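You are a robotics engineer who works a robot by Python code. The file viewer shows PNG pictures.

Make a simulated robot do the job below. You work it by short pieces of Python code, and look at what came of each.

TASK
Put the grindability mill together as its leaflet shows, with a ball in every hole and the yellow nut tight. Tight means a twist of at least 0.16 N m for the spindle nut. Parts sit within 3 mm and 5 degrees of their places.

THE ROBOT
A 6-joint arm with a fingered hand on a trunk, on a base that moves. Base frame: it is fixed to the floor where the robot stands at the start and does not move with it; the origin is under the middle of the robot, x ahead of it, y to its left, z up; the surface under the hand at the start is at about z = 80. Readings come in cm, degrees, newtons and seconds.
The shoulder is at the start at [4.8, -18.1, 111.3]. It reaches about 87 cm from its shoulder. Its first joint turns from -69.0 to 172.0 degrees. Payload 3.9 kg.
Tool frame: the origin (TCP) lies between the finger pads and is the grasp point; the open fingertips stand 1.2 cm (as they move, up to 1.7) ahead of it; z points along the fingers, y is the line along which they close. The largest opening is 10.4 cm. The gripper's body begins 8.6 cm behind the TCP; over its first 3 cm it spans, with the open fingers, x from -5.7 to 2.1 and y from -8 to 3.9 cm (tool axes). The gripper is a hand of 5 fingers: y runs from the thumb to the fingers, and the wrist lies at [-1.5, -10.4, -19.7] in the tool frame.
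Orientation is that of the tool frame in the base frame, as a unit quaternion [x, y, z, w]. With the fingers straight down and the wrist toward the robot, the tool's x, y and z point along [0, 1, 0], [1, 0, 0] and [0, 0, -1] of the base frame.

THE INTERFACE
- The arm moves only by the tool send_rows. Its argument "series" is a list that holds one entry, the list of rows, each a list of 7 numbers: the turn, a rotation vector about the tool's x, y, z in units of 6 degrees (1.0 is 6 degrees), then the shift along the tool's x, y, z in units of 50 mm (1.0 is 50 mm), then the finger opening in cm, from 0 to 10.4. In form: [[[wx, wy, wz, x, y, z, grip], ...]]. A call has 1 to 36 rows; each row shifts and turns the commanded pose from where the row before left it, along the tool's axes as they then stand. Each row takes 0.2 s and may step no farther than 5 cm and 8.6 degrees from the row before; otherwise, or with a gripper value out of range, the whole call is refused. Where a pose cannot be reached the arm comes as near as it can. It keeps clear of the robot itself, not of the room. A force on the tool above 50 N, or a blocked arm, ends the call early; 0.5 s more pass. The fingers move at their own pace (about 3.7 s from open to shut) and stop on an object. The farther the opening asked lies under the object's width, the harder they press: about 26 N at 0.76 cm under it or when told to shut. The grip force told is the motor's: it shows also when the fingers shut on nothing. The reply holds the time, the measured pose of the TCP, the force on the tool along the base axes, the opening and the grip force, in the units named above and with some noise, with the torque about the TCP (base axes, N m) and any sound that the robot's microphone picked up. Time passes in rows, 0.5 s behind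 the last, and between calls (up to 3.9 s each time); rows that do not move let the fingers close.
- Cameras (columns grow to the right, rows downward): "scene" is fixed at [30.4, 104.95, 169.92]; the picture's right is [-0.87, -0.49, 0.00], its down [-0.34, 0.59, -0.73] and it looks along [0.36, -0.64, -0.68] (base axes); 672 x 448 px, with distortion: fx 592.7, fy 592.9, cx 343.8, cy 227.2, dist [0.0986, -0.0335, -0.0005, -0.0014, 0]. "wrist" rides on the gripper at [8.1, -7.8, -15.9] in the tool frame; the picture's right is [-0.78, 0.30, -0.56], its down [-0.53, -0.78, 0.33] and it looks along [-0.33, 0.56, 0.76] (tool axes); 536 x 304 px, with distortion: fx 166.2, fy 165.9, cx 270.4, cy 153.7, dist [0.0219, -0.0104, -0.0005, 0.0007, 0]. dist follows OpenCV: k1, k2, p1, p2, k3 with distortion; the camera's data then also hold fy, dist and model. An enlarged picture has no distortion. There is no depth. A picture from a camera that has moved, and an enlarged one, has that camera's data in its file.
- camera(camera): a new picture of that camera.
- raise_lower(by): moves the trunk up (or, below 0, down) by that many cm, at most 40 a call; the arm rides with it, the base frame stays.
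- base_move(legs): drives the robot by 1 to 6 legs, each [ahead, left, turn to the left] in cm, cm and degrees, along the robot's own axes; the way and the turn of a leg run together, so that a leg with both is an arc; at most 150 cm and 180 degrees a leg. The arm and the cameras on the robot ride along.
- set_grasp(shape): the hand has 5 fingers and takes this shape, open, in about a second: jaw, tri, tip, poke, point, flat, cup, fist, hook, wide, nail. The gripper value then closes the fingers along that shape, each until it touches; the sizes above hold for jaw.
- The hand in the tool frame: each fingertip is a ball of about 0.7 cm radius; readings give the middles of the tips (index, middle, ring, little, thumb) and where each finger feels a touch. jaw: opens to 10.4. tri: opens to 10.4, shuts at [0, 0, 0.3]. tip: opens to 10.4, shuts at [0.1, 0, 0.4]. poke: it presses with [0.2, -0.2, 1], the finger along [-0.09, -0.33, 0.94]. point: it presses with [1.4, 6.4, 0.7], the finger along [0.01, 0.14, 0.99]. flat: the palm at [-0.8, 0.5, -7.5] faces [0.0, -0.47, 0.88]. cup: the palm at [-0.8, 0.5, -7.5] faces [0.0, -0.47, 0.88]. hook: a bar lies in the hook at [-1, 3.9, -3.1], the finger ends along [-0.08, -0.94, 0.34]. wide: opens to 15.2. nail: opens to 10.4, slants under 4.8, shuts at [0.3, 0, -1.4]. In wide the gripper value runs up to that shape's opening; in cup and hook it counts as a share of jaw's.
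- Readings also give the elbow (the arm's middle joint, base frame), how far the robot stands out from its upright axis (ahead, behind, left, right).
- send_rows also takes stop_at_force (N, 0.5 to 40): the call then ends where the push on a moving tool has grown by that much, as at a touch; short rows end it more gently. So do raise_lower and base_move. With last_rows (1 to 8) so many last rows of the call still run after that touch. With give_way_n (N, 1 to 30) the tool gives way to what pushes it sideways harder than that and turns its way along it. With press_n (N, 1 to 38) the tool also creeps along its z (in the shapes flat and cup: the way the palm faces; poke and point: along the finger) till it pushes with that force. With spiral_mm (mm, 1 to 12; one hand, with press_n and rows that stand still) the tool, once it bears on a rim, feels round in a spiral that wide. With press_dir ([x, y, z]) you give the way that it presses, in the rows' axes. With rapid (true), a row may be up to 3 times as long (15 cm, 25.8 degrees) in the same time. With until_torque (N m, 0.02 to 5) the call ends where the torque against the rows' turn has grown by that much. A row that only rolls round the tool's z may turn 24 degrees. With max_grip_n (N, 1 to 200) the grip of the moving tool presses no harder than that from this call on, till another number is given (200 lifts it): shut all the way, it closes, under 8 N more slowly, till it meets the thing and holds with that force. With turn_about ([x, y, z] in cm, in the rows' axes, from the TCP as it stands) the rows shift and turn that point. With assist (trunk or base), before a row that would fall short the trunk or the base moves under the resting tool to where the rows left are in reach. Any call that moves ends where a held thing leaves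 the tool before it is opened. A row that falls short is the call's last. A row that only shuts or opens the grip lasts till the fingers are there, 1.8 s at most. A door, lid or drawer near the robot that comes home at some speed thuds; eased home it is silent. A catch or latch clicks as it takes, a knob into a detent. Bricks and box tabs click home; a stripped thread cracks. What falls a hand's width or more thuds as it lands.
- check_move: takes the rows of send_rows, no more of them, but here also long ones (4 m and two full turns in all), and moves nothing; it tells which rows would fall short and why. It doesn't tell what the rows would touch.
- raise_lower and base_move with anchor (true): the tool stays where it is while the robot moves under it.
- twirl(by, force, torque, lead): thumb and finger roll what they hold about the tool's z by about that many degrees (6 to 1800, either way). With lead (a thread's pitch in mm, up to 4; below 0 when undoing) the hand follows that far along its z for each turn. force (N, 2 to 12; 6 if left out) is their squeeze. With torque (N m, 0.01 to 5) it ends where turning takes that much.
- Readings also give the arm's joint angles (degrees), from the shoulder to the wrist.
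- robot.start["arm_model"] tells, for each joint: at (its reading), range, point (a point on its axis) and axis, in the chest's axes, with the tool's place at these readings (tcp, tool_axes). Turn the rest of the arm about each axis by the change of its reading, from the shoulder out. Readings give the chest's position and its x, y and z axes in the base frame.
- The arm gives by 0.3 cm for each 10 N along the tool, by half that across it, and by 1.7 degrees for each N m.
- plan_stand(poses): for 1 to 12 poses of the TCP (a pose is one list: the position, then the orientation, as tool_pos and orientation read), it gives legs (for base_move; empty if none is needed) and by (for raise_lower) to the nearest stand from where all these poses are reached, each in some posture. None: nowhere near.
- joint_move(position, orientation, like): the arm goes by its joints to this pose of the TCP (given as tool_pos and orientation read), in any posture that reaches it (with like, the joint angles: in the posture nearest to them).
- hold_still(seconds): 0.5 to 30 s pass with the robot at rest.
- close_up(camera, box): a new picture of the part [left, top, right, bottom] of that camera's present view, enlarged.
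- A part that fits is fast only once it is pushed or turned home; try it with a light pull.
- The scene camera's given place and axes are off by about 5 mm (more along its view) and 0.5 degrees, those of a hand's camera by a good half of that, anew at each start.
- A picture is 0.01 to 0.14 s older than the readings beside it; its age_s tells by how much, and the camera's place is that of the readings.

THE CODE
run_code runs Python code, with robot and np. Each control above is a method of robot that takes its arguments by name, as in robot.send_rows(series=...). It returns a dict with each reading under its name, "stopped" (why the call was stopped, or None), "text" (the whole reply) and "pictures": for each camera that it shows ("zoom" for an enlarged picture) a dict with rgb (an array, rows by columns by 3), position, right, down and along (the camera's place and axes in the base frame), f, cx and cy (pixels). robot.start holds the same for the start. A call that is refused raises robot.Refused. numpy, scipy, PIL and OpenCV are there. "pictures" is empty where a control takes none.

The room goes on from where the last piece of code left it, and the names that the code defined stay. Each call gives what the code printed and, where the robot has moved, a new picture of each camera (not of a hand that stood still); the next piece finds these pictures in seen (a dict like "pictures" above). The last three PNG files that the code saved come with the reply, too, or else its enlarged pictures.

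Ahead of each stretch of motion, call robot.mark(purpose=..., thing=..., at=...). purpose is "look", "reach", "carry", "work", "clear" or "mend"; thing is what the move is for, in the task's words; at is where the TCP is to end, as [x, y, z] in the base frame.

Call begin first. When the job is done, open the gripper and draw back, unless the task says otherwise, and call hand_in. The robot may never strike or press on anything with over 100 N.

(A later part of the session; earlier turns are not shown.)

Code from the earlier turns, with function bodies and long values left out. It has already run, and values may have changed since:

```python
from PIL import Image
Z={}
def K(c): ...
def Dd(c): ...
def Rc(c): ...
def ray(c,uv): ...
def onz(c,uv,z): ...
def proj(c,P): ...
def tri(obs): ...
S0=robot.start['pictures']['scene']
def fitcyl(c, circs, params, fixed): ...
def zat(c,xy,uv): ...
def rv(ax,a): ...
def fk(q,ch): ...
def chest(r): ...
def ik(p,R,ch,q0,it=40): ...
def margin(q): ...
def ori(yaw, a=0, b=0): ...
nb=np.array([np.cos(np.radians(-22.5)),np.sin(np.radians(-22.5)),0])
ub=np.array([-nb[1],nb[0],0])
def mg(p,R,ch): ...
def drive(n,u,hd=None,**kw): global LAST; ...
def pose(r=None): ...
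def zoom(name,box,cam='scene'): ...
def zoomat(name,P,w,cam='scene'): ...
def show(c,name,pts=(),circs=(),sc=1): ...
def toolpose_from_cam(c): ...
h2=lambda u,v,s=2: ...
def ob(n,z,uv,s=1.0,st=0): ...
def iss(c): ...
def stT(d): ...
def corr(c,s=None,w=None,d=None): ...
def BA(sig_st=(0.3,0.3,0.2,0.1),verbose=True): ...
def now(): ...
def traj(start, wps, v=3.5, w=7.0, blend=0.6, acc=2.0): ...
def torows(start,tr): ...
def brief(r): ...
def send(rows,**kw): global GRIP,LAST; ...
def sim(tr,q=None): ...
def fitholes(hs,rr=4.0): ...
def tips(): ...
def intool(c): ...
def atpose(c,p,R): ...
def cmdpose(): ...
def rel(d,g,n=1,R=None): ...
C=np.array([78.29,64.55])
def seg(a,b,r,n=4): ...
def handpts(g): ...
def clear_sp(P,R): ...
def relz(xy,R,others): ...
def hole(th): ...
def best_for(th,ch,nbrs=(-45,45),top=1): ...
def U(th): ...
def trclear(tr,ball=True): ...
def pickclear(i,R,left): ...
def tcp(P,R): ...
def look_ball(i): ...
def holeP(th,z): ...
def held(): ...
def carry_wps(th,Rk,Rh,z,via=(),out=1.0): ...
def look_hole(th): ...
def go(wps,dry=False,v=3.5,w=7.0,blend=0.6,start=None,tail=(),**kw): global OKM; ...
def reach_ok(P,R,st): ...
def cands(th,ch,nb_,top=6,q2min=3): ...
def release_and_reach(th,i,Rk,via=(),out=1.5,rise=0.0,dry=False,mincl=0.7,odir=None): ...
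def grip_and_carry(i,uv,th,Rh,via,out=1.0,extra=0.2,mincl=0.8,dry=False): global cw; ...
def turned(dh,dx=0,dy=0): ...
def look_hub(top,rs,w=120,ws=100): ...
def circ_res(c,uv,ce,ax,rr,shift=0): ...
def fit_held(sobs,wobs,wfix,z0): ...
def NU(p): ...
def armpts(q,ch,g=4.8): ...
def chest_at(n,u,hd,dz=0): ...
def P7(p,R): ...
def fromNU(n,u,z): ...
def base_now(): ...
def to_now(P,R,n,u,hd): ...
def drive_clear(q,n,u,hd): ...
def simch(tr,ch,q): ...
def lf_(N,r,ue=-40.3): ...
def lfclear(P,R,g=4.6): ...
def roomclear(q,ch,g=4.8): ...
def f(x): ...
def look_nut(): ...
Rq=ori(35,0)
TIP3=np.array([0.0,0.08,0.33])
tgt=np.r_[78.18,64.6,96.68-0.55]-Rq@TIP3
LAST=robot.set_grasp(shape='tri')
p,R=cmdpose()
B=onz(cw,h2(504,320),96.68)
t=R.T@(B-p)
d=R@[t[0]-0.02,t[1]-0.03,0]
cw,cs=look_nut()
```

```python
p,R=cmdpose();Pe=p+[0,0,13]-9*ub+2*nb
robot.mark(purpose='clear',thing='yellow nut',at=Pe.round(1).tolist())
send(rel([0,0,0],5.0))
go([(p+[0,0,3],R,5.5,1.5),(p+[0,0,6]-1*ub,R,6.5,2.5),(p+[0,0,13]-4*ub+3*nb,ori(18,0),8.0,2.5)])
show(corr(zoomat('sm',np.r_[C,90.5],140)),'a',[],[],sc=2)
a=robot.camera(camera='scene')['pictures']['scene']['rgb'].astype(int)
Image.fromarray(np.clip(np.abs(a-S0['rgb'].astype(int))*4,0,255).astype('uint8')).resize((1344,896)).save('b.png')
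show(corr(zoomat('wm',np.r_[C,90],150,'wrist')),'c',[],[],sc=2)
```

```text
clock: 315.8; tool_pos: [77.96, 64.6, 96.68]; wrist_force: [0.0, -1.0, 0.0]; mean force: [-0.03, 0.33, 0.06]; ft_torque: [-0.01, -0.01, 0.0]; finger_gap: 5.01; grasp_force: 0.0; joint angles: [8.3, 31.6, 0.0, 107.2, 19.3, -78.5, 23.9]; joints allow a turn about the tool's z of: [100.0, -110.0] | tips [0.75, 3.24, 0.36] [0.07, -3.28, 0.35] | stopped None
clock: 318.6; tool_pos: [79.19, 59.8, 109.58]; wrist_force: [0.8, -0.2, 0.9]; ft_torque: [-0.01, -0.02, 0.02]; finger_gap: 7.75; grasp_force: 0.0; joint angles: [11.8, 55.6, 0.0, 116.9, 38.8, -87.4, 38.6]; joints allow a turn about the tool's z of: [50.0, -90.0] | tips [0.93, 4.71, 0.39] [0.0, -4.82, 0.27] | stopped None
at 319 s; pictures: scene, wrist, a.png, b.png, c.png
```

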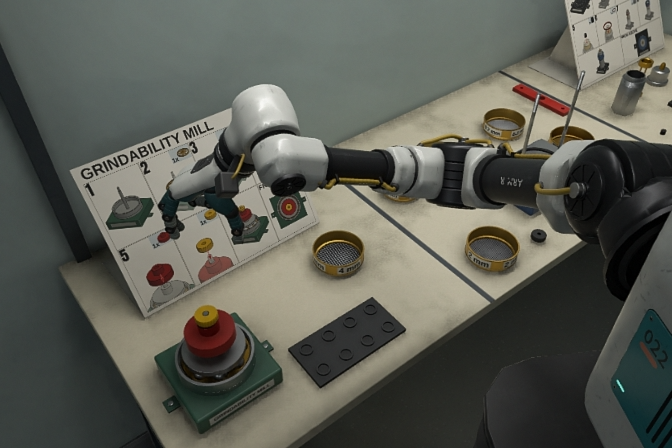

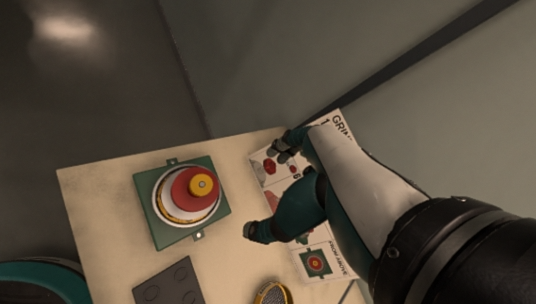

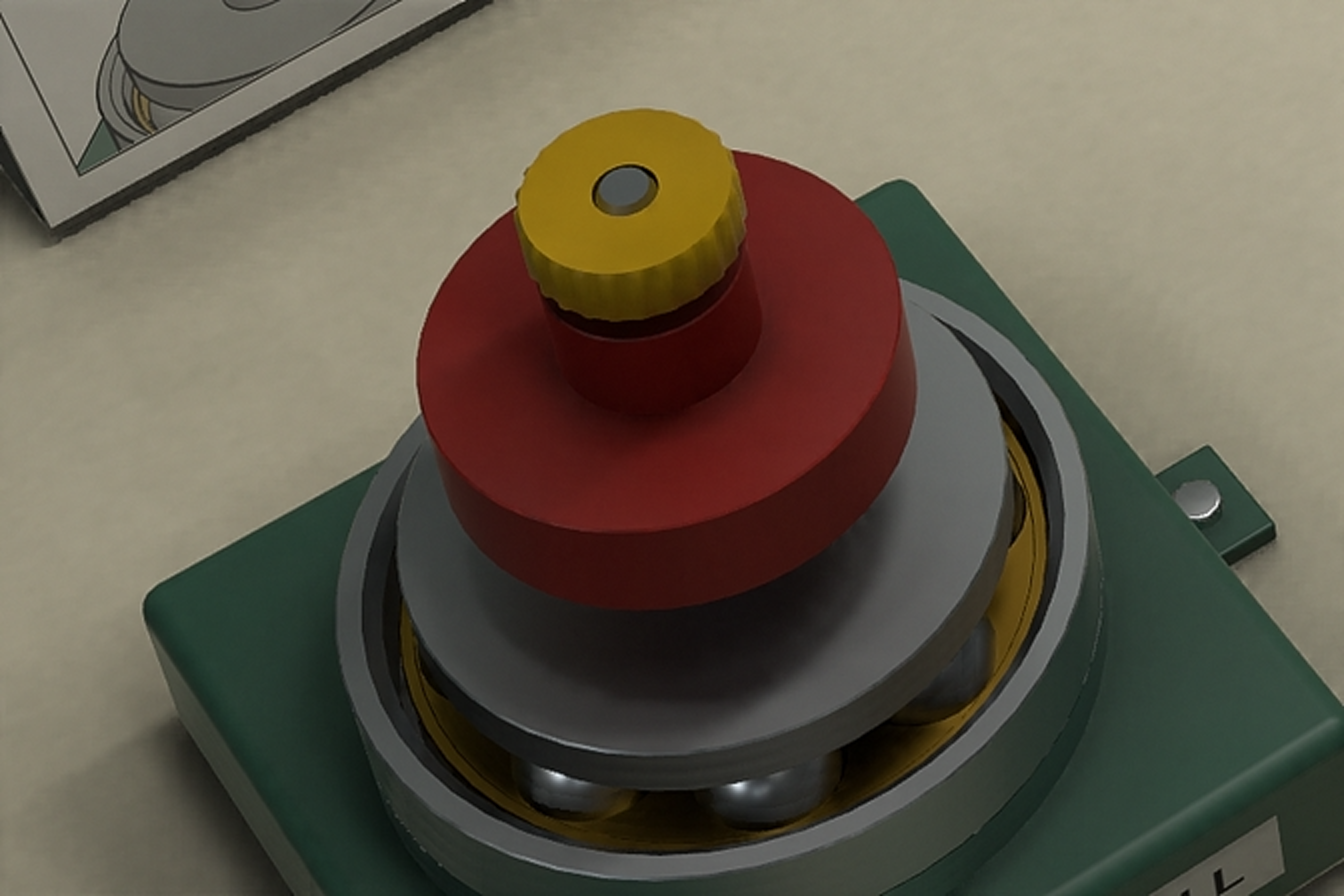

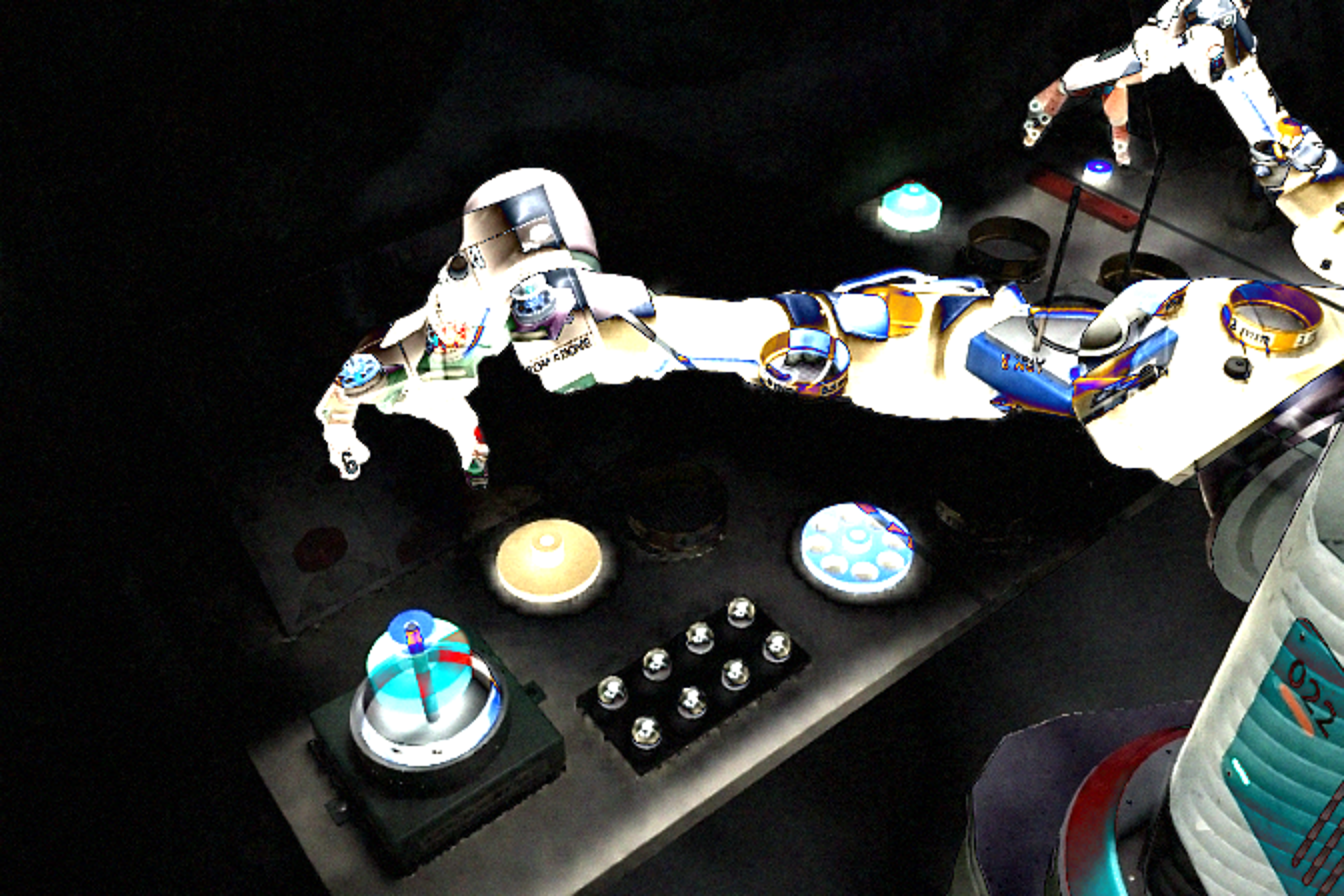

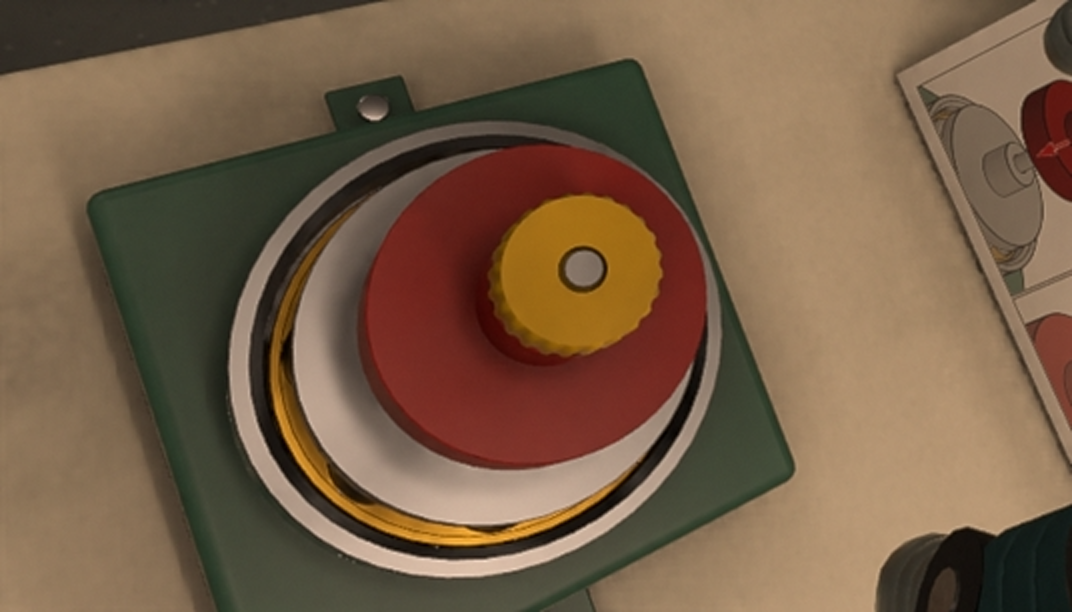

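Request:
hand_in()

```text
Handed in.
```

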